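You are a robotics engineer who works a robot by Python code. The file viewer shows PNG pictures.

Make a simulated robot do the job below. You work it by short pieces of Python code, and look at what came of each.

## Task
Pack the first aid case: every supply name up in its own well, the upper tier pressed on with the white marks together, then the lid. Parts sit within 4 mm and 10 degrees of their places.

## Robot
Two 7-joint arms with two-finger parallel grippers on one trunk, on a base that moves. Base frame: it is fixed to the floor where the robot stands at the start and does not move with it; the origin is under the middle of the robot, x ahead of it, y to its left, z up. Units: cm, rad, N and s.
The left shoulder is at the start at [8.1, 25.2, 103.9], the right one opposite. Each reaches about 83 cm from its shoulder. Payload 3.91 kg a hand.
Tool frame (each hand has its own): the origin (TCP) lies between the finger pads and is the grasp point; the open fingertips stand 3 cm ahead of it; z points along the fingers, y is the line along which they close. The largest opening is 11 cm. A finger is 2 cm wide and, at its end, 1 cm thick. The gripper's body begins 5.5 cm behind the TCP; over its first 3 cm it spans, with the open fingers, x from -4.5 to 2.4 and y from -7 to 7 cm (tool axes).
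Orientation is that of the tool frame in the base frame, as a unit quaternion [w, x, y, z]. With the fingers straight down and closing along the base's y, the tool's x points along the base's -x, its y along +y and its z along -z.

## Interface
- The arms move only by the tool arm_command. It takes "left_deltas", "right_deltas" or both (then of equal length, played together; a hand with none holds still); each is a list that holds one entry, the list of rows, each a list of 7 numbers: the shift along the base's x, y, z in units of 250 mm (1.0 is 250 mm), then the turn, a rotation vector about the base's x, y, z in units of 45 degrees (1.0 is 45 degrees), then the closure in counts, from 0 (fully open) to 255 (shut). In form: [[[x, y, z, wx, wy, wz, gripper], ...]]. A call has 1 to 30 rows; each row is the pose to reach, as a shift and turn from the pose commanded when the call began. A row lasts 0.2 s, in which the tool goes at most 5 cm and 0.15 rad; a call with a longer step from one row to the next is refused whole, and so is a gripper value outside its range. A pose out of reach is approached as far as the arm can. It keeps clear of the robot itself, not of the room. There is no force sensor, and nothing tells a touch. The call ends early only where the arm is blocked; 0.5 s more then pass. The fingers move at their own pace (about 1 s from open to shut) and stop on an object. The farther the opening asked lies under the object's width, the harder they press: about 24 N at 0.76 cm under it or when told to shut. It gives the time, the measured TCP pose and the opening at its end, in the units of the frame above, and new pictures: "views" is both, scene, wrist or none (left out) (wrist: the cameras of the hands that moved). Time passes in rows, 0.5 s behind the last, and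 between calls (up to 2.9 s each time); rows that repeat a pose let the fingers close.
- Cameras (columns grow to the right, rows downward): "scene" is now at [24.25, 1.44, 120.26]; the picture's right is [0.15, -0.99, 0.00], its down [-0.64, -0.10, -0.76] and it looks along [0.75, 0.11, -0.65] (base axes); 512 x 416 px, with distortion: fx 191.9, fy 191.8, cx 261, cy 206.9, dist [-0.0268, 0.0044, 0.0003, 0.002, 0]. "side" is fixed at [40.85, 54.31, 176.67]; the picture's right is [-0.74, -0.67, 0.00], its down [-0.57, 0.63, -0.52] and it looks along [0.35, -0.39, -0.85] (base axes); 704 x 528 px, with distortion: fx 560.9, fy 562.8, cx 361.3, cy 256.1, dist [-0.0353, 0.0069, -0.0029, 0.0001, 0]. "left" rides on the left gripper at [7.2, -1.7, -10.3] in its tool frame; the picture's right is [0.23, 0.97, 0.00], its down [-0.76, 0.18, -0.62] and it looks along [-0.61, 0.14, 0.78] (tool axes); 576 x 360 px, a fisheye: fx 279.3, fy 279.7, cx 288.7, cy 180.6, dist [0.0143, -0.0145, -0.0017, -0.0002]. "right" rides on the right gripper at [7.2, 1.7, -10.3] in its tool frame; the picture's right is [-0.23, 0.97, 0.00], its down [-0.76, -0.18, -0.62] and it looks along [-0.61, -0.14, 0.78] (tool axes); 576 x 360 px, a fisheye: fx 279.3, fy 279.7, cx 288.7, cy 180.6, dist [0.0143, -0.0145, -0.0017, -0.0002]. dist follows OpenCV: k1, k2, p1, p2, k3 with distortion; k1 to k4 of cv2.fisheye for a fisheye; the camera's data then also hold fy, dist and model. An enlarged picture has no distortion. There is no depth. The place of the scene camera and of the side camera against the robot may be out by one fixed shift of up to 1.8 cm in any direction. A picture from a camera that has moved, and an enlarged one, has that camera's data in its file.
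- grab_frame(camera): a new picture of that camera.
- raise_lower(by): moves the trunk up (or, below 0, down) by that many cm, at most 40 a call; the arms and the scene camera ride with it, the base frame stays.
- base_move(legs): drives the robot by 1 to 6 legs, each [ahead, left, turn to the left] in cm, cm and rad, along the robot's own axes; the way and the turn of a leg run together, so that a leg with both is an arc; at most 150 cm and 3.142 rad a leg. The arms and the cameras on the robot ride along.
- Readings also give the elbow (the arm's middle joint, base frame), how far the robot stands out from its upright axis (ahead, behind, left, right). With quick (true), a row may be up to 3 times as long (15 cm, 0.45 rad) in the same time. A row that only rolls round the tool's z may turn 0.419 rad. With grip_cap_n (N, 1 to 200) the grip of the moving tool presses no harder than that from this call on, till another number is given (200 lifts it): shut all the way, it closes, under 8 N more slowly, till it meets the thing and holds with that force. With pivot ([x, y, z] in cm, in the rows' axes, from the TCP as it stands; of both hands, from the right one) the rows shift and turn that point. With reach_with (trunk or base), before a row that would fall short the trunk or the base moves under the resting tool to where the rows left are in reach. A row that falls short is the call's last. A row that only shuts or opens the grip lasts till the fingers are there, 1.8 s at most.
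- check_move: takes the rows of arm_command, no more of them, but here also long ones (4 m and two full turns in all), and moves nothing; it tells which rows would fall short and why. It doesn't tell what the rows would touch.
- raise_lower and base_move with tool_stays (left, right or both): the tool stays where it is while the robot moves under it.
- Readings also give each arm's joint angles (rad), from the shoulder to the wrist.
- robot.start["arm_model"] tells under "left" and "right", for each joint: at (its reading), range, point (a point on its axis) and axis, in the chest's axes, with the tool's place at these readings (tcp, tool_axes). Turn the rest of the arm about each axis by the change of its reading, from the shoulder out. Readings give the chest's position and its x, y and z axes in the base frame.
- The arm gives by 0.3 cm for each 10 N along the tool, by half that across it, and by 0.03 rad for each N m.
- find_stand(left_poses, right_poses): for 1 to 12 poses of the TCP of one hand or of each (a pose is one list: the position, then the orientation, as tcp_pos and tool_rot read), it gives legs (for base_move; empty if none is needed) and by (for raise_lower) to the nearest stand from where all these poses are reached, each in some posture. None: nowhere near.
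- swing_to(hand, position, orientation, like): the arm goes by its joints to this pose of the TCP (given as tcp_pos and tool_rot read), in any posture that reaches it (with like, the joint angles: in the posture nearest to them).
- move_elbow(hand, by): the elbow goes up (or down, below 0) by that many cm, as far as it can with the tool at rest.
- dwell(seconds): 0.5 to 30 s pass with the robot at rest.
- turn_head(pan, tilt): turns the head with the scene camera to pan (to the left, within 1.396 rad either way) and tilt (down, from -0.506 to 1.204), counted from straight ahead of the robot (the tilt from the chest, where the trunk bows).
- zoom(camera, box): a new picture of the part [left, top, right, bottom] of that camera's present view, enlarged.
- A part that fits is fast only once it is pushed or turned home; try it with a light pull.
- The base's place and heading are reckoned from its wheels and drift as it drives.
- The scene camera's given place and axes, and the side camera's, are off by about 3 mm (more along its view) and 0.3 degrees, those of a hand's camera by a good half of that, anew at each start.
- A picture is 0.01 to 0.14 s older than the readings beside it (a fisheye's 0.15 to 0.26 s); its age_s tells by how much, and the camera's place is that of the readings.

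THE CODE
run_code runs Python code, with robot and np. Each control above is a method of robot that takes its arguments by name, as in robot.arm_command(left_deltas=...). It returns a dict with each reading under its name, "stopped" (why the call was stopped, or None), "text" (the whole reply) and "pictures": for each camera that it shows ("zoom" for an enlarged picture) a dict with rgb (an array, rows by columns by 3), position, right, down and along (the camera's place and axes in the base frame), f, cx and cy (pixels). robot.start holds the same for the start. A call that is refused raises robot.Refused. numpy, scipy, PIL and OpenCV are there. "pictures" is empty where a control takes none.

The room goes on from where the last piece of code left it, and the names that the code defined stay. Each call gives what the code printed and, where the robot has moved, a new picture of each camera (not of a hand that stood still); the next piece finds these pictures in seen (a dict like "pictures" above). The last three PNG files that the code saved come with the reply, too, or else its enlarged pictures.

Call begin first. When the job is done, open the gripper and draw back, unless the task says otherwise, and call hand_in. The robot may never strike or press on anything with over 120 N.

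Request:
begin()

```text
The code runs in /workdir/runs/start0.
time_s: 0.0
left_tcp_pos: [35.47, 50.65, 96.67]
left_tool_rot: [0.0, -0.001, 1.0, 0.0]
left_gripper_width: 11.01
left_joint angles: [1.347, 1.785, -0.506, 2.019, 1.829, -1.74, 0.34]
left_elbow: [6.27, 58.01, 109.93]
right_tcp_pos: [40.82, -13.94, 97.31]
right_tool_rot: [0.0, -0.001, 1.0, 0.0]
right_gripper_width: 10.99
right_joint angles: [2.07, 0.585, -1.052, 2.107, -1.384, 2.011, -1.595]
right_elbow: [37.17, -41.27, 102.83]
trunk travel left (down, up): [-30.0, 21.4]
robot x, y, heading: [0.26, -0.05, 0.002]
stands out: [46.2, 31.6, 64.9, 48.8]
chest position: [6.48, 0.03, 104.93]
chest axes: [[0.8328, 0.0, -0.5536], [0.0, 1.0, 0.0], [0.5536, 0.0, 0.8328]]
head pan, tilt: [0.148, 0.709]
at 0 s; pictures: scene, right, left, side
```

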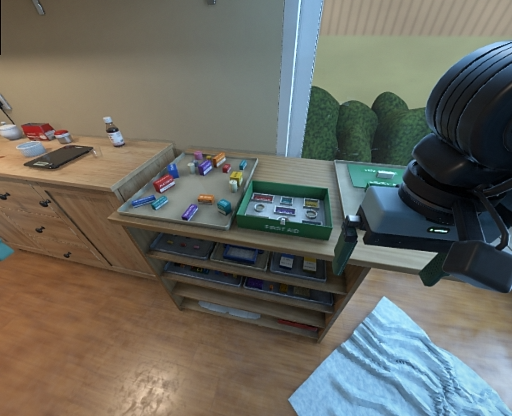

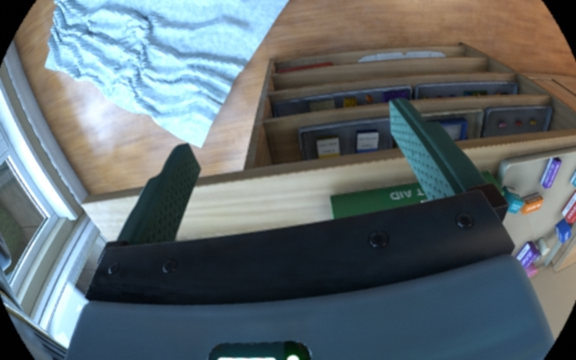

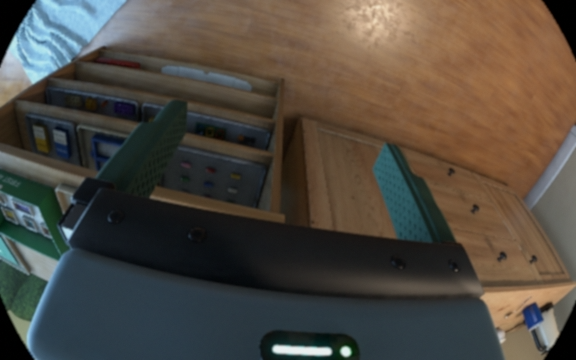

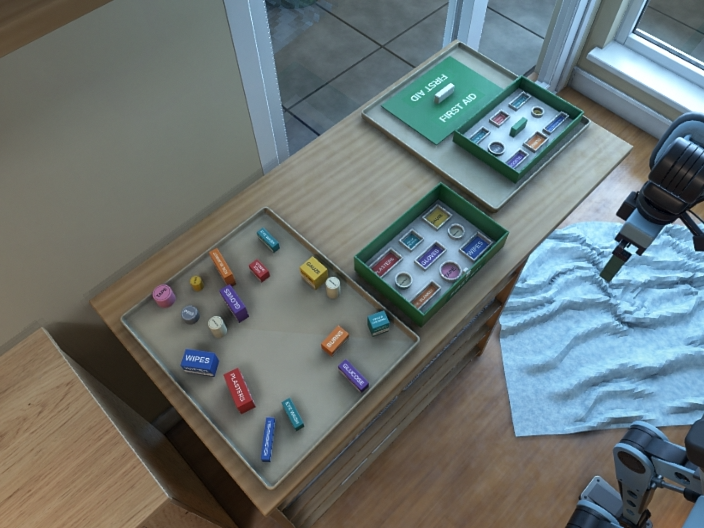

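```python
import numpy as np, cv2, json
from PIL import Image
print(robot.start.keys())
print(robot.start['arm_model'])
def save(p,name):
    Image.fromarray(p['rgb']).save(name)
for k,p in robot.start['pictures'].items():
    print(k,{a:b for a,b in p.items() if a!='rgb'})
r=robot.zoom(camera='side',box=[110,195,430,435+60]); save(r['pictures']['zoom'],'a.png')
print(r['text'])
print({a:b for a,b in r['pictures']['zoom'].items() if a!='rgb'}, r['pictures']['zoom']['rgb'].shape)
r=robot.zoom(camera='side',box=[345,175,520,335]); save(r['pictures']['zoom'],'b.png')
r=robot.zoom(camera='side',box=[360,35,600,215]); save(r['pictures']['zoom'],'c.png')
```

```text
dict_keys(['stopped', 'text', 'time_s', 'left_tcp_pos', 'left_tool_rot', 'left_gripper_width', 'left_joint angles', 'left_elbow', 'right_tcp_pos', 'right_tool_rot', 'right_gripper_width', 'right_joint angles', 'right_elbow', 'trunk travel left (down, up)', 'robot x, y, heading', 'stands out', 'chest position', 'chest axes', 'head pan, tilt', 'pictures', 'arm_model'])
{'left': {'at': [1.34774, 1.7853, -0.50597, 2.01847, 1.82841, -1.73957, 0.34069], 'range': [[-1.15192, 2.96706], [-0.40143, 2.56563], [-2.56563, 2.56563], [0.03491, 2.51327], [-2.86234, 2.86234], [-2.00713, 2.00713], [-3.00197, 3.00197]], 'point': [[2.0, 18.2, 0.0], [2.0, 25.2, 0.0], [-0.07, 34.96, 0.47], [-2.94, 58.03, 3.81], [4.04, 57.56, 11.34], [18.26, 50.66, 25.0], [21.3, 50.67, 20.42]], 'axis': [[0.0, -1.0, 0.0], [0.2213, 0.0, 0.9752], [0.2076, -0.9771, -0.0471], [0.7262, 0.1862, -0.6618], [-0.6806, 0.33, -0.6541], [-0.2784, -0.9423, -0.1857], [-0.5536, -0.0005, 0.8328]], 'slides': [False, False, False, False, False, False, False], 'tcp': [28.78, 50.67, 9.18], 'tool_axes': [[-0.8328, 0.0006, -0.5536], [0.0002, 1.0, 0.0008], [0.5536, 0.0005, -0.8328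]]}, 'right': {'at': [2.07048, 0.58434, -1.05278, 2.10749, -1.3837, 2.00992, -1.59575], 'range': [[-1.15192, 2.96706], [-0.40143, 2.56563], [-2.56563, 2.56563], [0.03491, 2.51327], [-2.86234, 2.86234], [-2.00713, 2.00713], [-3.00197, 3.00197]], 'point': [[2.0, -18.2, 0.0], [2.0, -25.2, 0.0], [9.31, -30.71, 3.99], [26.92, -41.38, 15.29], [26.95, -32.8, 20.95], [22.43, -13.9, 28.6], [25.47, -13.9, 24.02]], 'axis': [[0.0, -1.0, 0.0], [0.4792, 0.0, -0.8777], [0.7321, -0.5516, 0.3997], [-0.656, -0.413, 0.6317], [-0.2167, 0.9048, 0.3665], [-0.8323, 0.0249, -0.5537], [0.5539, -0.0001, -0.8326]], 'slides': [False, False, False, False, False, False, False], 'tcp': [32.95, -13.9, 12.78], 'tool_axes': [[-0.8326, 0.0001, -0.5539], [0.0001, 1.0, 0.0], [0.5539, -0.0001, -0.8326]]}}
scene {'position': array([ 24.25,   1.44, 120.26]), 'right': array([ 0.147 , -0.9891,  0.    ]), 'down': array([-0.6435, -0.0956, -0.7595]), 'along': array([ 0.7512,  0.1116, -0.6505]), 'f': 191.9, 'cx': 261.0, 'cy': 206.9, 'fy': 191.8, 'dist': array([-0.0268,  0.0044,  0.0003,  0.002 ,  0.    ]), 'model': 'radial', 'age_s': 0.042}
right {'position': array([ 33.73, -12.21, 107.66]), 'right': array([2.261e-01, 9.741e-01, 5.000e-04]), 'down': array([ 0.7617, -0.1772,  0.6233]), 'along': array([ 0.6072, -0.1405, -0.782 ]), 'f': 279.3, 'cx': 288.7, 'cy': 180.6, 'fy': 279.7, 'dist': array([ 0.0143, -0.0145, -0.0017, -0.0002]), 'model': 'fisheye', 'age_s': 0.183}
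left {'position': array([ 28.24,  48.92, 106.87]), 'right': array([-2.261e-01,  9.741e-01, -1.000e-04]), 'down': array([0.7614, 0.1768, 0.6238]), 'along': array([ 0.6077,  0.141 , -0.7816]), 'f': 279.3, 'cx': 288.7, 'cy': 180.6, 'fy': 279.7, 'dist': array([ 0.0143, -0.0145, -0.0017, -0.0002]), 'model': 'fisheye', 'age_s': 0.202}
side {'position': array([ 40.85,  54.31, 176.67]), 'right': array([-0.7416, -0.6709,  0.    ]), 'down': array([-0.5722,  0.6325, -0.522 ]), 'along': array([ 0.3502, -0.3871, -0.8529]), 'f': 560.9, 'cx': 361.3, 'cy': 256.1, 'fy': 562.8, 'dist': array([-0.0353,  0.0069, -0.0029,  0.0001,  0.    ]), 'model': 'radial', 'age_s': 0.076}
1.73 times; it has an f, cx and cy of its own
{'position': array([ 40.85,  54.31, 176.67]), 'right': array([-0.7416, -0.6709,  0.    ]), 'down': array([-0.5722,  0.6325, -0.522 ]), 'along': array([ 0.3502, -0.3871, -0.8529]), 'f': 970.0, 'cx': 512.7, 'cy': 105.3, 'age_s': 0.076} (525, 704, 3)
at 0 s; pictures: a.png, b.png, c.png
```

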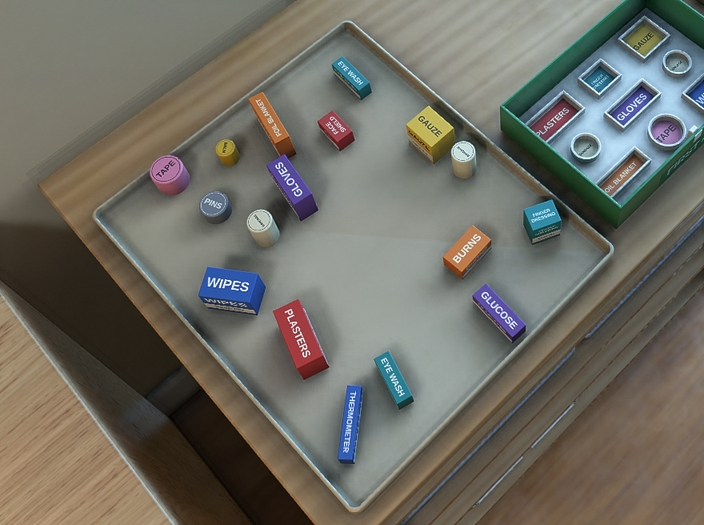

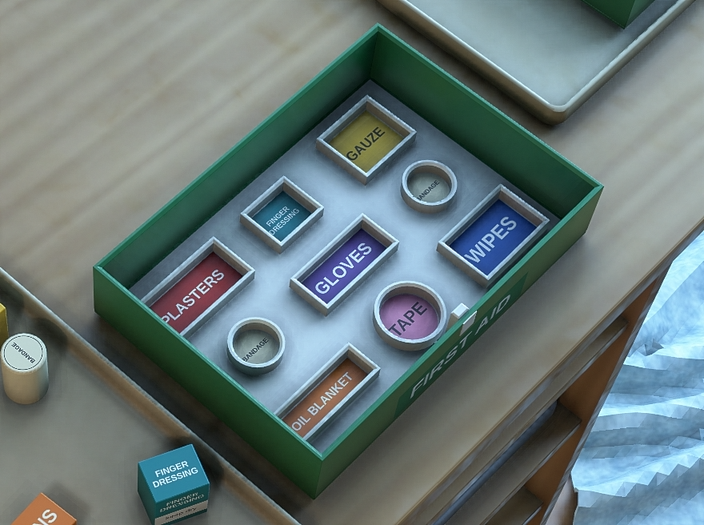

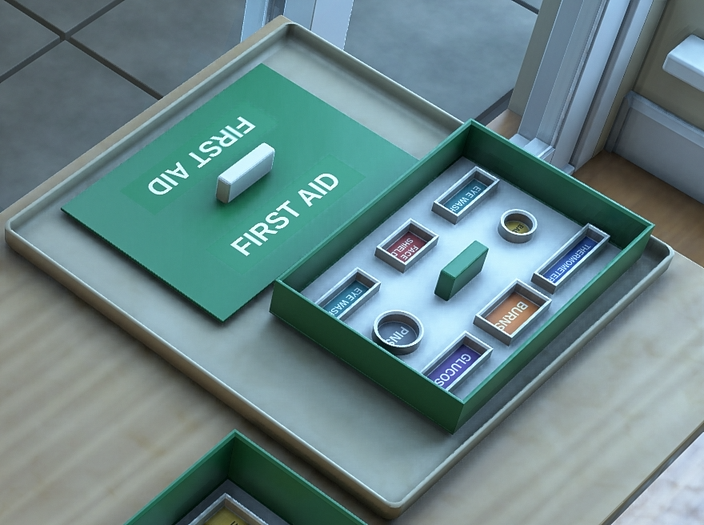

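```python
Z={}
def zm(cam,box,name):
    r=robot.zoom(camera=cam,box=box); p=r['pictures']['zoom']; save(p,name); Z[name]=p; return p
zm('side',[140,220,290,345],'a.png')
zm('side',[280,240,410,400],'b.png')
zm('side',[170,335,320,470],'c.png')
```

```text
at 0 s; pictures: a.png, b.png, c.png
```

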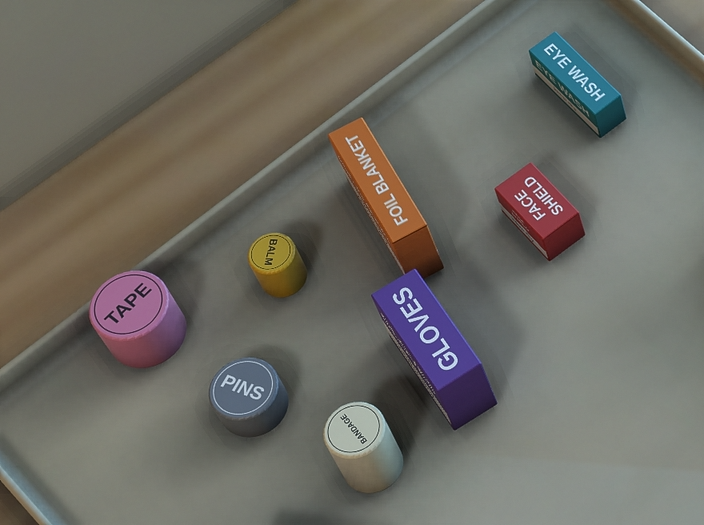

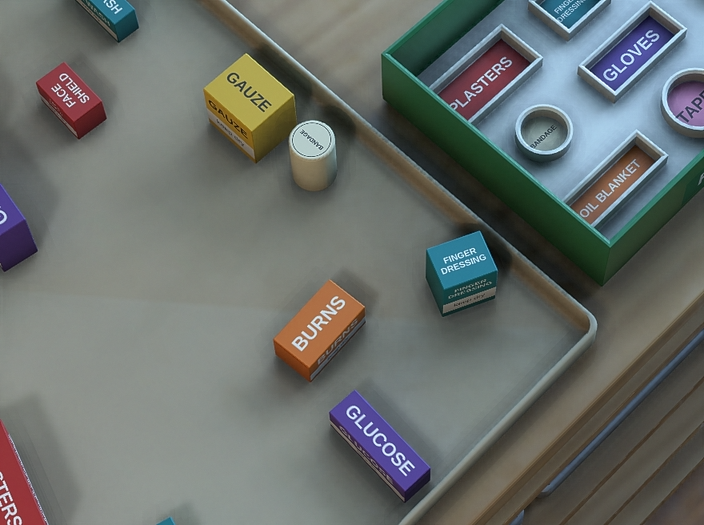

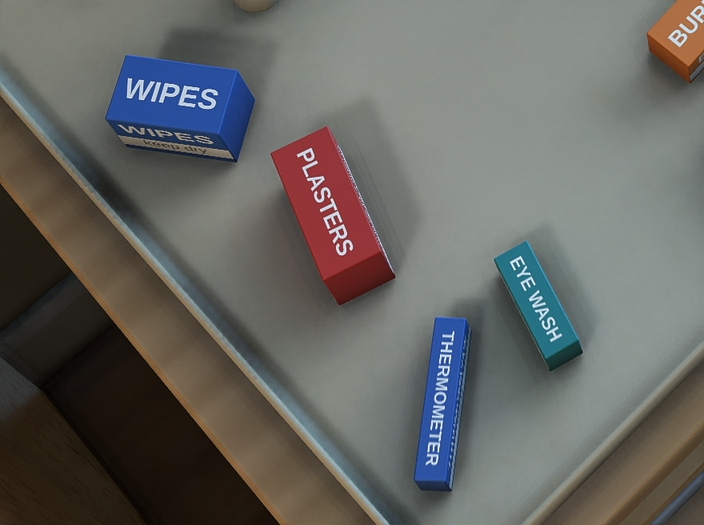

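```python
zm('scene',[110,140,260,240],'a.png')
zm('scene',[225,165,345,250],'b.png')
zm('side',[445,65,595,190],'c.png')
```

```text
at 0 s; pictures: a.png, b.png, c.png
```

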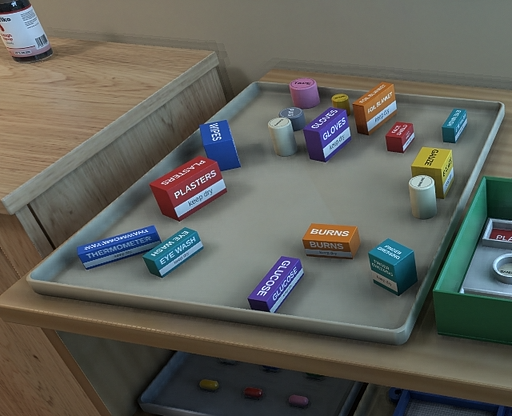

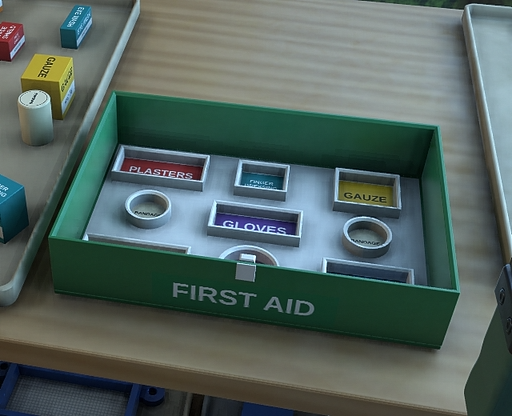

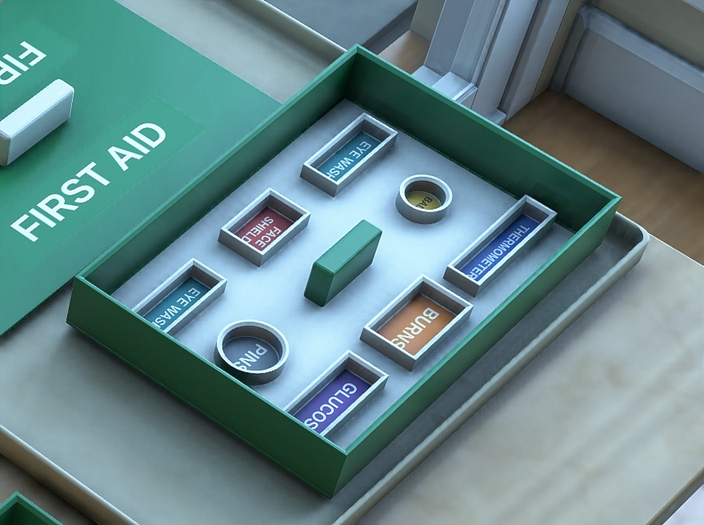

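```python
from scipy.spatial.transform import Rotation as Rot
from scipy.optimize import least_squares
def camR(p): 
    M=np.array([p['right'],p['down'],p['along']],float)
    U,_,Vt=np.linalg.svd(M); return U@Vt
def K_(p): return np.array([[p['f'],0,p['cx']],[0,p.get('fy',p['f']),p['cy']],[0,0,1.]])
def ray(p,uv):
    uv=np.array(uv,float).reshape(-1,1,2)
    if p.get('model')=='fisheye':
        n=cv2.fisheye.undistortPoints(uv,K_(p),np.array(p['dist'],float))
    elif p.get('dist') is not None:
        n=cv2.undistortPoints(uv,K_(p),np.array(p['dist'],float))
    else:
        n=cv2.undistortPoints(uv,K_(p),None)
    n=n.reshape(-1,2); d=np.c_[n,np.ones(len(n))]@camR(p)
    return d/np.linalg.norm(d,axis=1)[:,None]
def proj(p,X):
    X=np.array(X,float).reshape(-1,3); c=(X-p['position'])@camR(p).T
    if p.get('model')=='fisheye':
        r=np.hypot(c[:,0],c[:,1]); th=np.arctan2(r,c[:,2]); k=p['dist']
        td=th*(1+k[0]*th**2+k[1]*th**4+k[2]*th**6+k[3]*th**8)
        s=td/np.maximum(r,1e-9)
        return np.c_[p['f']*c[:,0]*s+p['cx'],p.get('fy',p['f'])*c[:,1]*s+p['cy']]
    d=p.get('dist'); 
    uv,_=cv2.projectPoints(c.reshape(-1,1,3),np.zeros(3),np.zeros(3),K_(p),None if d is None else np.array(d,float))
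    return uv.reshape(-1,2)
def onz(p,uv,z):
    d=ray(p,uv); t=(z-p['position'][2])/d[:,2]; return p['position']+d*t[:,None]
def tri(*obs):
    A=np.zeros((3,3)); b=np.zeros(3); L=[]
    for p,uv in obs:
        d=ray(p,uv)[0]; M=np.eye(3)-np.outer(d,d); A+=M; b+=M@p['position']; L.append((M,p['position']))
    X=np.linalg.solve(A,b); return X,[round(float(np.linalg.norm(M@(X-o))),2) for M,o in L]
np.set_printoptions(precision=2,suppress=True,linewidth=150)
sc_case=Z['b.png']; sc_tray=Z['a.png']; sd_up=Z['c.png']
sd_case=zm('side',[345,175,520,335],'x.png')
sd_tray=zm('side',[110,195,430,495],'x.png')
import os; os.remove('x.png')
for n,a,b in [('FL top',(49,237),(321,459)),('FR top',(460,292),(603,186)),('BR top',(439,126),(379,24)),('BL top',(114,92),(94,267)),('FL bot',(55,292),(315,497)),('FR bot',(441,347),(586,233)),('mark',(246,259),(461,311))]:
    print(n,*tri((sc_case,a),(sd_case,b)))
for n,a,b in [('tape',(304,83),(166,169)),('bandage',(422,182),(463,153)),('bandage2',(280,122),(260,222)),('finger',(394,254),(541,214)),('burns',(330,231),(467,249)),('glucose',(277,275),(499,309)),('thermo',(118,240),(351,422)),('eye2',(454,115),(350,73))]:
    print(n,*tri((sc_tray,a),(sd_tray,b)))
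```

```text
FL top [62.08 13.99 83.91] [0.01, 0.01]
FR top [ 60.91 -11.91  83.85] [0.09, 0.09]
BR top [ 78.71 -12.67  83.89] [0.08, 0.08]
BL top [80.01 13.08 83.73] [0.07, 0.07]
FL bot [61.95 13.94 78.86] [0.04, 0.04]
FR bot [ 60.8  -11.88  78.76] [0.13, 0.13]
mark [62.01  1.08 83.83] [0.03, 0.03]
tape [102.82  42.87  81.71] [0.16, 0.16]
bandage [79.46 19.79 82.74] [0.16, 0.16]
bandage2 [89.62 40.22 82.85] [0.18, 0.18]
finger [68.29 19.47 82.12] [0.0, 0.0]
burns [71.78 27.35 81.19] [0.12, 0.12]
glucose [64.86 29.89 81.01] [0.14, 0.14]
thermo [67.77 47.84 80.86] [0.06, 0.06]
eye2 [97.31 20.42 81.35] [0.19, 0.19]
at 0 s; pictures: 011_zoom.png, 012_zoom.png
```

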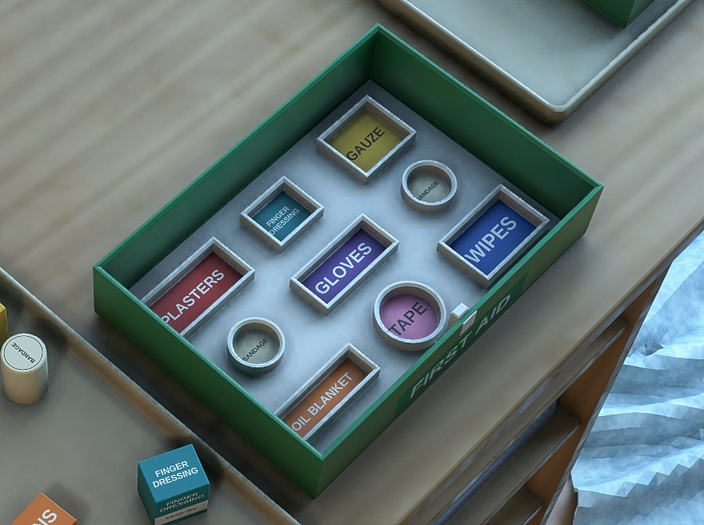

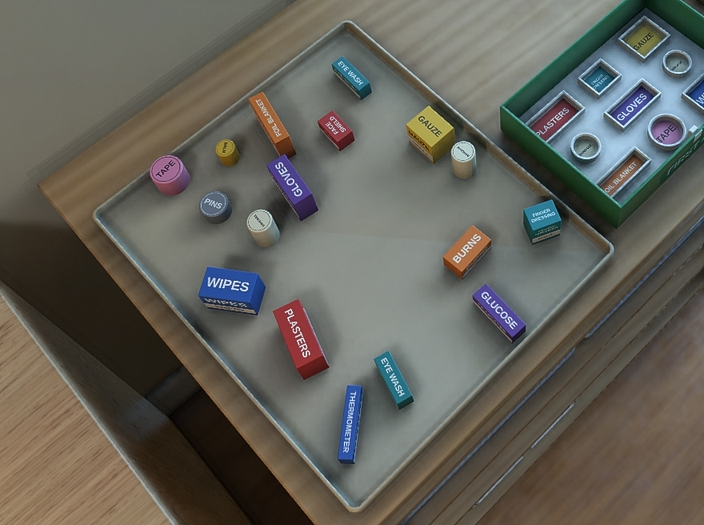

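```python
def Rdown(yaw): return Rot.from_euler('z',yaw,degrees=True)*Rot.from_euler('y',180,degrees=True)
def q_(R): 
    x,y,z,w=R.as_quat(); return [float(w),float(x),float(y),float(z)]
def R_(q): return Rot.from_quat([q[1],q[2],q[3],q[0]])
def pose(p,yaw): return [float(a) for a in p]+q_(Rdown(yaw))
S0=robot.start['pictures']['side']; C0=robot.start['pictures']['scene']
print('upper top', onz(sd_up,[(77,278),(358,45),(622,197),(347,452)],83.3))
print('upper bot', onz(sd_up,[(67,322),(334,497),(601,238)],79.1))
print('lid', onz(S0,[(381,106),(449,57),(435,144)],79.8))
print('table', onz(S0,[(90,300),(270,516),(632,145),(457,42)],78.7))
print('tray', onz(S0,[(121,320),(268,489),(419,339),(267,206)],80.))
print('dresser',tri((S0,(43,328)),(C0,(173,144))))
L=[pose((102.8,42.9,84),0),pose((68,48,83),0),pose((97,20,83),0),pose((65,-8,84),0),pose((76,-8,84),0),pose((65,10,84),0)]
print(robot.find_stand(left_poses=L)['text'])
L2=L+[pose((66,-45,84),0),pose((76,-45,84),0)]
print(robot.find_stand(left_poses=L2)['text'])
print(robot.find_stand(left_poses=L,right_poses=[pose((66,-45,84),0),pose((76,-45,84),0),pose((92,-35,84),0),pose((70,0,90),0)])['text'])
```

```text
upper top [[ 85.67 -26.84  83.3 ]
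 [ 84.7  -52.53  83.3 ]
 [ 66.96 -51.98  83.3 ]
 [ 68.03 -26.44  83.3 ]]
upper bot [[ 86.08 -27.45  79.1 ]
 [ 68.03 -27.02  79.1 ]
 [ 67.34 -53.08  79.1 ]]
lid [[105.56 -24.33  79.8 ]
 [104.19 -49.6   79.8 ]
 [ 88.27 -23.46  79.8 ]]
table [[113.87  53.27  78.7 ]
 [ 59.13  56.02  78.7 ]
 [ 54.3  -55.34  78.7 ]
 [106.99 -57.04  78.7 ]]
tray [[104.86  51.69  80.  ]
 [ 62.09  53.42  80.  ]
 [ 60.52  16.59  80.  ]
 [103.89  14.69  80.  ]]
dresser (array([114.95,  62.66,  79.73]), [0.25, 0.25])
legs: [[30.0, 7.5, 0.0], [0.0, 0.0, -0.262]]
by: -10.0
legs: None
by: None
legs: None
by: None
at 0 s; pictures: scene, side
```

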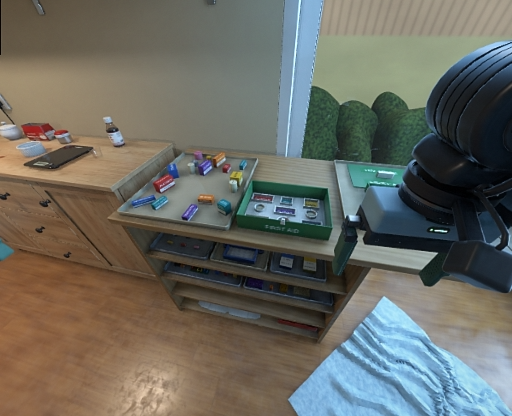

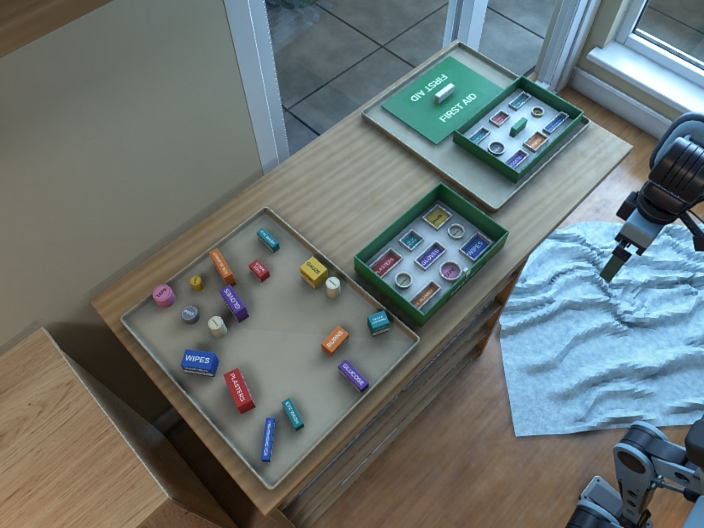

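```python
print('cloth',onz(C0,[(384,297),(289,401),(511,402)],0))
print('cloth',onz(S0,[(516,436),(499,320),(550,232),(680,428)],0))
print('shelf feet',onz(C0,[(180,310),(319,343)],0))
r=robot.turn_head(pan=0.0,tilt=1.2); print(r['text']); p=r['pictures']['scene']; print({a:b for a,b in p.items() if a!='rgb'})
zm('side',[480,300,704,528],'a.png')
```

```text
cloth [[  88.49  -66.87    0.  ]
 [  33.18   -9.68    0.  ]
 [  46.74 -107.86    0.  ]]
cloth [[ 33.82  -9.6    0.  ]
 [ 60.65 -38.65   0.  ]
 [ 67.27 -81.94   0.  ]
 [ -3.69 -46.11   0.  ]]
shelf feet [[ 62.42  56.1    0.  ]
 [ 57.78 -24.57   0.  ]]
time_s: 1.3
left_tcp_pos: [35.47, 50.66, 96.67]
left_tool_rot: [0.0, -0.001, 1.0, 0.0]
left_gripper_width: 11.01
left_joint angles: [1.347, 1.785, -0.506, 2.019, 1.829, -1.74, 0.34]
left_elbow: [6.27, 58.01, 109.93]
right_tcp_pos: [40.82, -13.94, 97.31]
right_tool_rot: [0.0, -0.001, 1.0, 0.0]
right_gripper_width: 10.99
right_joint angles: [2.07, 0.585, -1.052, 2.107, -1.384, 2.011, -1.595]
right_elbow: [37.17, -41.27, 102.83]
trunk travel left (down, up): [-30.0, 21.4]
robot x, y, heading: [0.26, -0.05, 0.002]
stands out: [46.2, 31.6, 64.9, 48.8]
chest position: [6.48, 0.03, 104.93]
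chest axes: [[0.8328, 0.0, -0.5536], [0.0, 1.0, 0.0], [0.5536, 0.0, 0.8328]]
head pan, tilt: [0.0, 1.201]
{'position': array([ 20.77,  -0.01, 116.23]), 'right': array([-0., -1.,  0.]), 'down': array([-0.93,  0.  , -0.36]), 'along': array([ 0.36, -0.  , -0.93]), 'f': 191.9, 'cx': 261.0, 'cy': 206.9, 'fy': 191.8, 'dist': array([-0.03,  0.  ,  0.  ,  0.  ,  0.  ]), 'model': 'radial', 'age_s': 0.037}
at 1 s; pictures: scene, side, a.png
```

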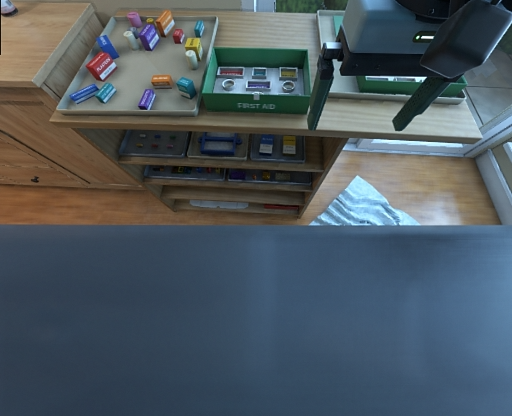

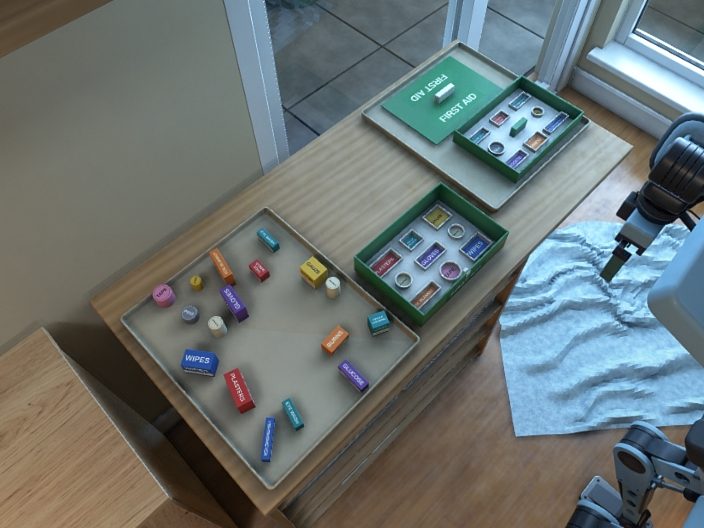

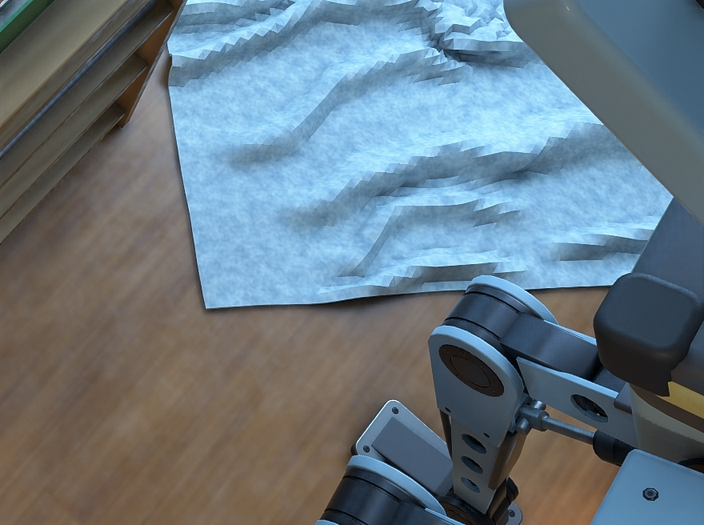

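```python
print('foot',onz(Z['a.png'],[(395,400),(352,447),(522,515)],3))
for z in (30,40,50): print('knee',z,onz(Z['a.png'],[(470,310),(365,480)],z))
AM=robot.start['arm_model']
def fk(hand,q,chest_p,chest_A,full=False):
    m=AM[hand]; R=np.eye(3); t=np.zeros(3); pts=[];axs=[]
    for i in range(7):
        a=np.array(m['axis'][i]); a=a/np.linalg.norm(a); p=np.array(m['point'][i])
        pts.append(R@p+t); axs.append(R@a)
        Ri=Rot.from_rotvec(a*(q[i]-m['at'][i])).as_matrix()
        t=R@(p-Ri@p)+t; R=R@Ri
    A=np.array(chest_A).T
    P=A@(R@np.array(m['tcp'])+t)+chest_p
    T=A@R@np.array(m['tool_axes']).T
    if full: return P,T,np.array(pts)@A.T+chest_p,np.array(axs)@A.T
    return P,T
s=robot.start
for h in('left','right'):
    P,T,pts,axs=fk(h,s[h+'_joint angles'],np.array(s['chest position']),s['chest axes'],True); print(P,T,pts)
r=robot.turn_head(pan=0.0,tilt=0.8)
for L in ([pose((102.8,42.9,83),0)],[pose((102.8,42.9,83),0),pose((68,48,83),0),pose((65,-8,84),0),pose((76,-8,84),0)]):
    print(robot.find_stand(left_poses=L)['text'])
print(robot.find_stand(right_poses=[pose((96,-37,83),0),pose((76,-40,83),0),pose((70,0,90),0)])['text'])
print(robot.check_move(left_deltas=[[[ (102.8-35.47)/25,(42.9-50.65)/25,(84-96.67)/25,0,0,0,0]]])['text'])
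print(robot.check_move(left_deltas=[[[ (68-35.47)/25,(42.9-50.65)/25,(84-96.67)/25,0,0,0,0]]])['text'])
```

```text
foot [[  9.04 -15.03   3.  ]
 [ 10.25  -6.28   3.  ]
 [ -9.56 -13.6    3.  ]]
knee 30 [[ 12.53 -18.64  30.  ]
 [ 12.29   5.08  30.  ]]
knee 40 [[ 14.46 -13.67  40.  ]
 [ 14.23   8.44  40.  ]]
knee 50 [[16.39 -8.69 50.  ]
 [16.18 11.79 50.  ]]
[35.51 50.67 96.61] [[-1.  0. -0.]
 [ 0.  1.  0.]
 [ 0.  0. -1.]] [[  8.15  18.23 103.82]
 [  8.15  25.23 103.82]
 [  6.69  34.99 105.36]
 [  6.15  58.06 109.72]
 [ 16.14  57.58 112.12]
 [ 35.54  50.67 115.61]
 [ 35.53  50.68 110.11]]
[ 41.02 -13.91  97.34] [[-1.  0.  0.]
 [ 0.  1. -0.]
 [-0. -0. -1.]] [[  8.15 -18.17 103.82]
 [  8.15 -25.17 103.82]
 [ 16.44 -30.69 103.1 ]
 [ 37.35 -41.37 102.75]
 [ 40.52 -32.8  107.45]
 [ 41.02 -13.9  116.34]
 [ 41.01 -13.91 110.84]]
legs: [[30.0, 22.5, 0.0], [0.0, 0.0, -0.524]]
by: -10.0
legs: [[30.0, 7.5, 0.0], [0.0, 0.0, -0.524]]
by: 0.0
legs: [[22.5, -15.0, 0.0], [0.0, 0.0, 0.524]]
by: -10.0
left hand would fall short: row 1 (row 1: the arm is stretched; short by 35.4 cm and 0.0 rad; no clear posture reaches the last pose from here; it does with the base 45.0 cm ahead and 0.0 to the left; with reach_with the robot looks for a place from which the rows are in reach)
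every row is in reach
at 3 s; pictures: scene, side
```

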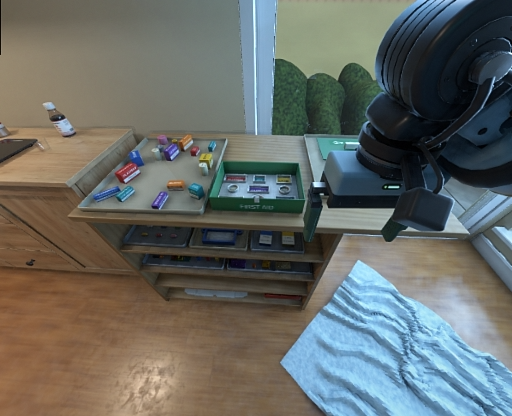

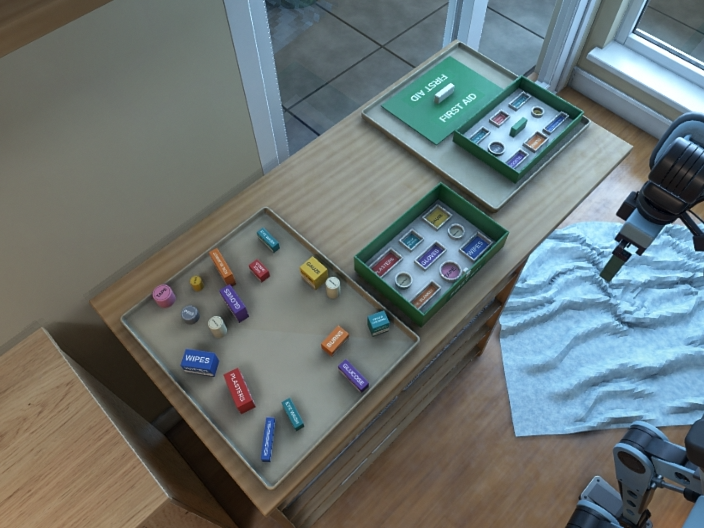

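```python
def brief(r,keys=('time_s','stopped','left_tcp_pos','left_gripper_width','right_tcp_pos','right_gripper_width','robot x, y, heading','stands out','chest position','chest axes','trunk travel left (down, up)')):
    print({k:(np.round(r[k],3).tolist() if isinstance(r[k],(list,np.ndarray)) else r[k]) for k in keys if k in r})
r=robot.raise_lower(by=-8); brief(r)
save(robot.grab_frame(camera='side')['pictures']['side'],'a.png')
r=robot.raise_lower(by=16); brief(r)
save(robot.grab_frame(camera='side')['pictures']['side'],'b.png')
r=robot.raise_lower(by=-8); brief(r); print(r['text'])
```

```text
{'time_s': 4.2, 'stopped': None, 'left_tcp_pos': [35.43, 50.76, 88.86], 'left_gripper_width': 11.01, 'right_tcp_pos': [40.82, -13.78, 89.52], 'right_gripper_width': 10.99, 'robot x, y, heading': [0.26, -0.05, 0.002], 'stands out': [47.0, 32.3, 63.2, 49.0], 'chest position': [8.08, 0.01, 97.32], 'chest axes': [[0.79, 0.0, -0.613], [0.0, 1.0, 0.0], [0.613, 0.0, 0.79]], 'trunk travel left (down, up)': [-22.0, 29.4]}
{'time_s': 6.7, 'stopped': None, 'left_tcp_pos': [35.39, 50.69, 104.64], 'left_gripper_width': 11.01, 'right_tcp_pos': [40.96, -13.93, 105.32], 'right_gripper_width': 10.99, 'robot x, y, heading': [0.26, -0.05, 0.002], 'stands out': [46.1, 29.9, 64.2, 48.7], 'chest position': [5.09, 0.01, 112.32], 'chest axes': [[0.877, 0.0, -0.481], [0.0, 1.0, 0.0], [0.481, 0.0, 0.877]], 'trunk travel left (down, up)': [-38.0, 13.4]}
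{'time_s': 8.3, 'stopped': None, 'left_tcp_pos': [35.31, 50.63, 96.8], 'left_gripper_width': 11.01, 'right_tcp_pos': [40.94, -13.87, 97.37], 'right_gripper_width': 10.99, 'robot x, y, heading': [0.26, -0.05, 0.002], 'stands out': [46.2, 31.6, 63.6, 48.8], 'chest position': [6.41, -0.03, 105.01], 'chest axes': [[0.833, 0.0, -0.553], [0.0, 1.0, 0.0], [0.553, 0.0, 0.833]], 'trunk travel left (down, up)': [-30.0, 21.4]}
time_s: 8.3
left_tcp_pos: [35.31, 50.63, 96.8]
left_tool_rot: [0.002, 0.0, 1.0, 0.0]
left_gripper_width: 11.01
left_joint angles: [1.082, 1.96, -0.386, 2.021, 1.937, -1.543, 0.279]
left_elbow: [4.96, 56.58, 115.3]
right_tcp_pos: [40.94, -13.87, 97.37]
right_tool_rot: [0.0, -0.001, 1.0, 0.0]
right_gripper_width: 10.99
right_joint angles: [2.07, 0.583, -1.052, 2.105, -1.384, 2.012, -1.597]
right_elbow: [37.36, -41.48, 102.86]
trunk travel left (down, up): [-30.0, 21.4]
robot x, y, heading: [0.26, -0.05, 0.002]
stands out: [46.2, 31.6, 63.6, 48.8]
chest position: [6.41, -0.03, 105.01]
chest axes: [[0.8331, 0.0, -0.5532], [0.0, 1.0, 0.0], [0.5532, 0.0, 0.8331]]
head pan, tilt: [-0.002, 0.799]
at 8 s; pictures: scene, side, a.png, b.png
```

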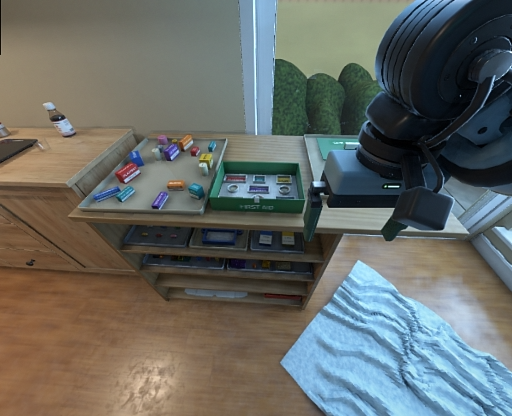

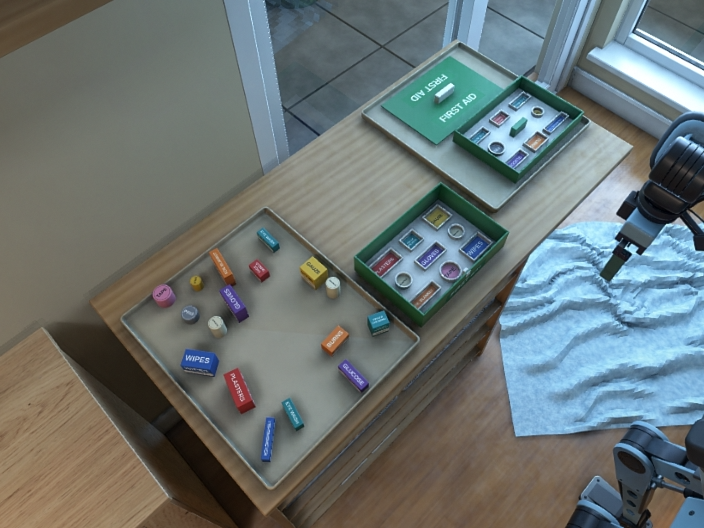

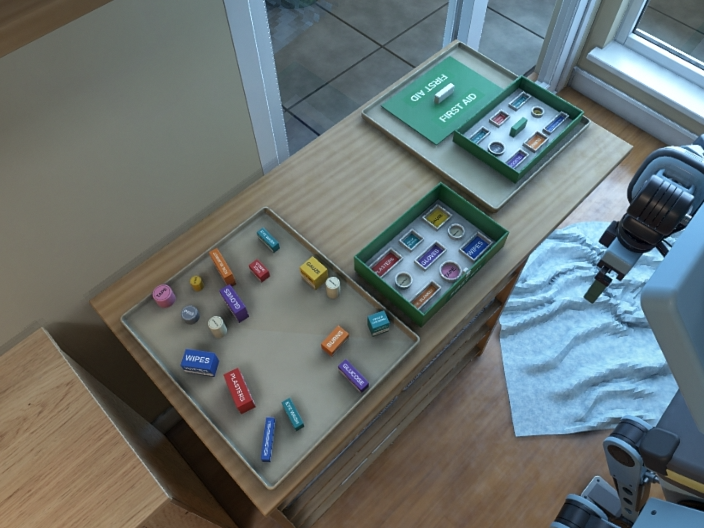

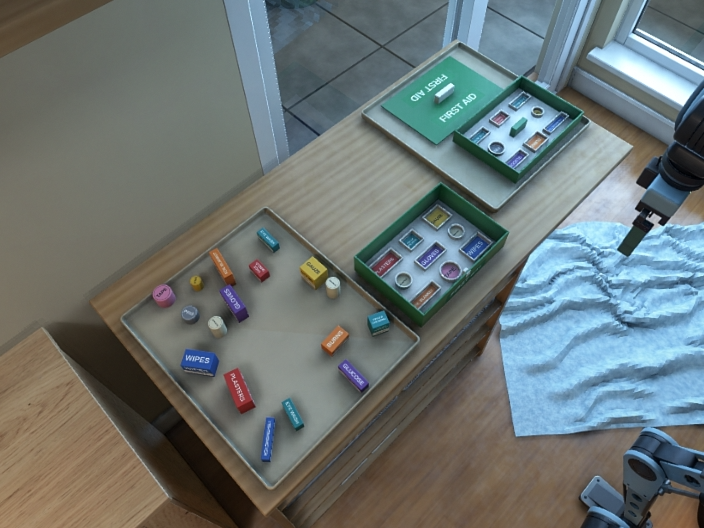

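```python
def zq(cam,box):
    return robot.zoom(camera=cam,box=[float(b) for b in box])['pictures']['zoom']
def zat(cam,base,X,half):
    uv=proj(base,X)[0]; H,W=base['rgb'].shape[:2]; hh=half*H/W
    u=min(max(uv[0],half),W-half); v=min(max(uv[1],hh),H-hh)
    return zq(cam,[u-half,v-hh,u+half,v+hh])
SIDE=[]
for u in range(110,640,70):
    for v in range(40,480,50):
        c=onz(S0,[(u+58,v+44)],80)[0]
        if 55<c[0]<112 and -58<c[1]<58 and u+117<=704 and v+88<=528: SIDE.append(zq('side',[u,v,u+117,v+88]))
print(len(SIDE))
C1=robot.grab_frame(camera='scene')['pictures']['scene']
SCN=[]
for u in range(70,280,45):
    for v in (115,140,165): SCN.append(zq('scene',[u,v,u+85,v+69]))
p=zq('side',[345,220,462,308]); save(p,'a.png'); pa=p
p=zq('side',[400,175,517,263]); save(p,'b.png'); pb=p
p=zq('scene',[205,145,310,230]); save(p,'c.png'); pc=p
```

```text
35
at 8 s; pictures: a.png, b.png, c.png
```

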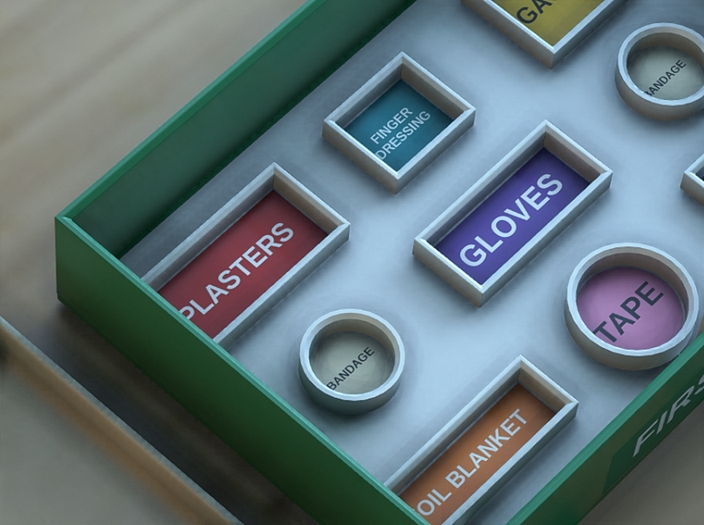

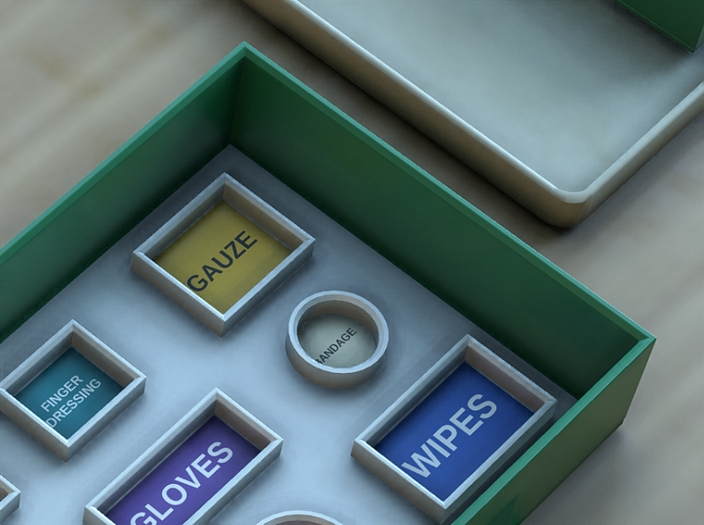

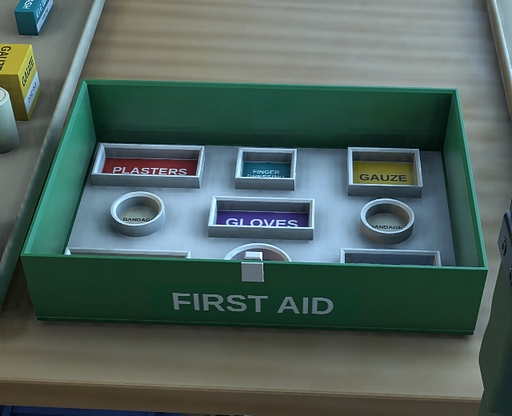

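```python
for n,s,a,b in [('plast BR',pa,(275,163),(204,146)),('plast FR',pa,(349,224),(200,175)),('fing BL',pa,(323,121),(238,147)),('fing BR',pa,(403,52),(297,148)),('fing FR',pa,(475,110),(296,178)),('fing FL',pa,(397,179),(235,178)),
 ('glov BL',pa,(414,239),(212,197)),('glov BR',pa,(547,121),(315,199)),('glov FR',pa,(613,172),(314,229)),('glov FL',pa,(481,290),(208,226)),('glov FL bot',pa,(479,306),(209,237)),
 ('gauze BL',pb,(133,252),(348,148)),('gauze BR',pb,(226,173),(419,149)),('gauze FR',pb,(315,240),(423,186)),('gauze FL',pb,(223,320),(349,184)),('gauze FL bot',pb,(222,336),(348,196)),
 ('case BR',pb,(244,42),(458,89)),('case FR',pb,(656,339),(488,269)),('case BL',pa,(55,218),(83,81)),('floor BR',pb,(232,145),(443,151))]:
    print(n,*tri((s,a),(pc,b)))
p=zq('side',[145,245,262,333]); save(p,'a.png'); pa2=p
p=zq('scene',[120,125,215,195]); save(p,'b.png'); pb2=p
p=zq('scene',[80,145,200,220]); save(p,'c.png'); pc2=p
```

```text
plast BR [77.47  4.88 80.13] [0.06, 0.06]
plast FR [74.07  5.02 80.17] [0.12, 0.12]
fing BL [77.36  2.48 80.13] [0.05, 0.05]
fing BR [77.17 -1.64 80.14] [0.1, 0.1]
fing FR [73.83 -1.49 80.09] [0.13, 0.13]
fing FL [73.98  2.58 80.06] [0.03, 0.03]
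glov BL [72.04  4.03 80.01] [0.0, 0.0]
glov BR [71.68 -2.75 80.07] [0.07, 0.07]
glov FR [68.72 -2.61 80.05] [0.05, 0.05]
glov FL [69.08  4.13 80.07] [0.03, 0.03]
glov FL bot [69.04  4.14 79.13] [0.01, 0.01]
gauze BL [77.46 -5.3  79.98] [0.03, 0.03]
gauze BR [ 77.16 -10.23  80.08] [0.08, 0.08]
gauze FR [ 73.01 -10.03  80.08] [0.09, 0.09]
gauze FL [73.29 -5.11 80.06] [0.05, 0.05]
gauze FL bot [73.2  -5.11 79.12] [0.03, 0.03]
case BR [ 78.8  -12.65  83.91] [0.08, 0.08]
case FR [ 60.81 -11.78  84.04] [0.08, 0.08]
case BL [79.98 13.2  83.84] [0.04, 0.04]
floor BR [ 78.19 -12.12  79.09] [0.15, 0.15]
at 8 s; pictures: a.png, b.png, c.png
```

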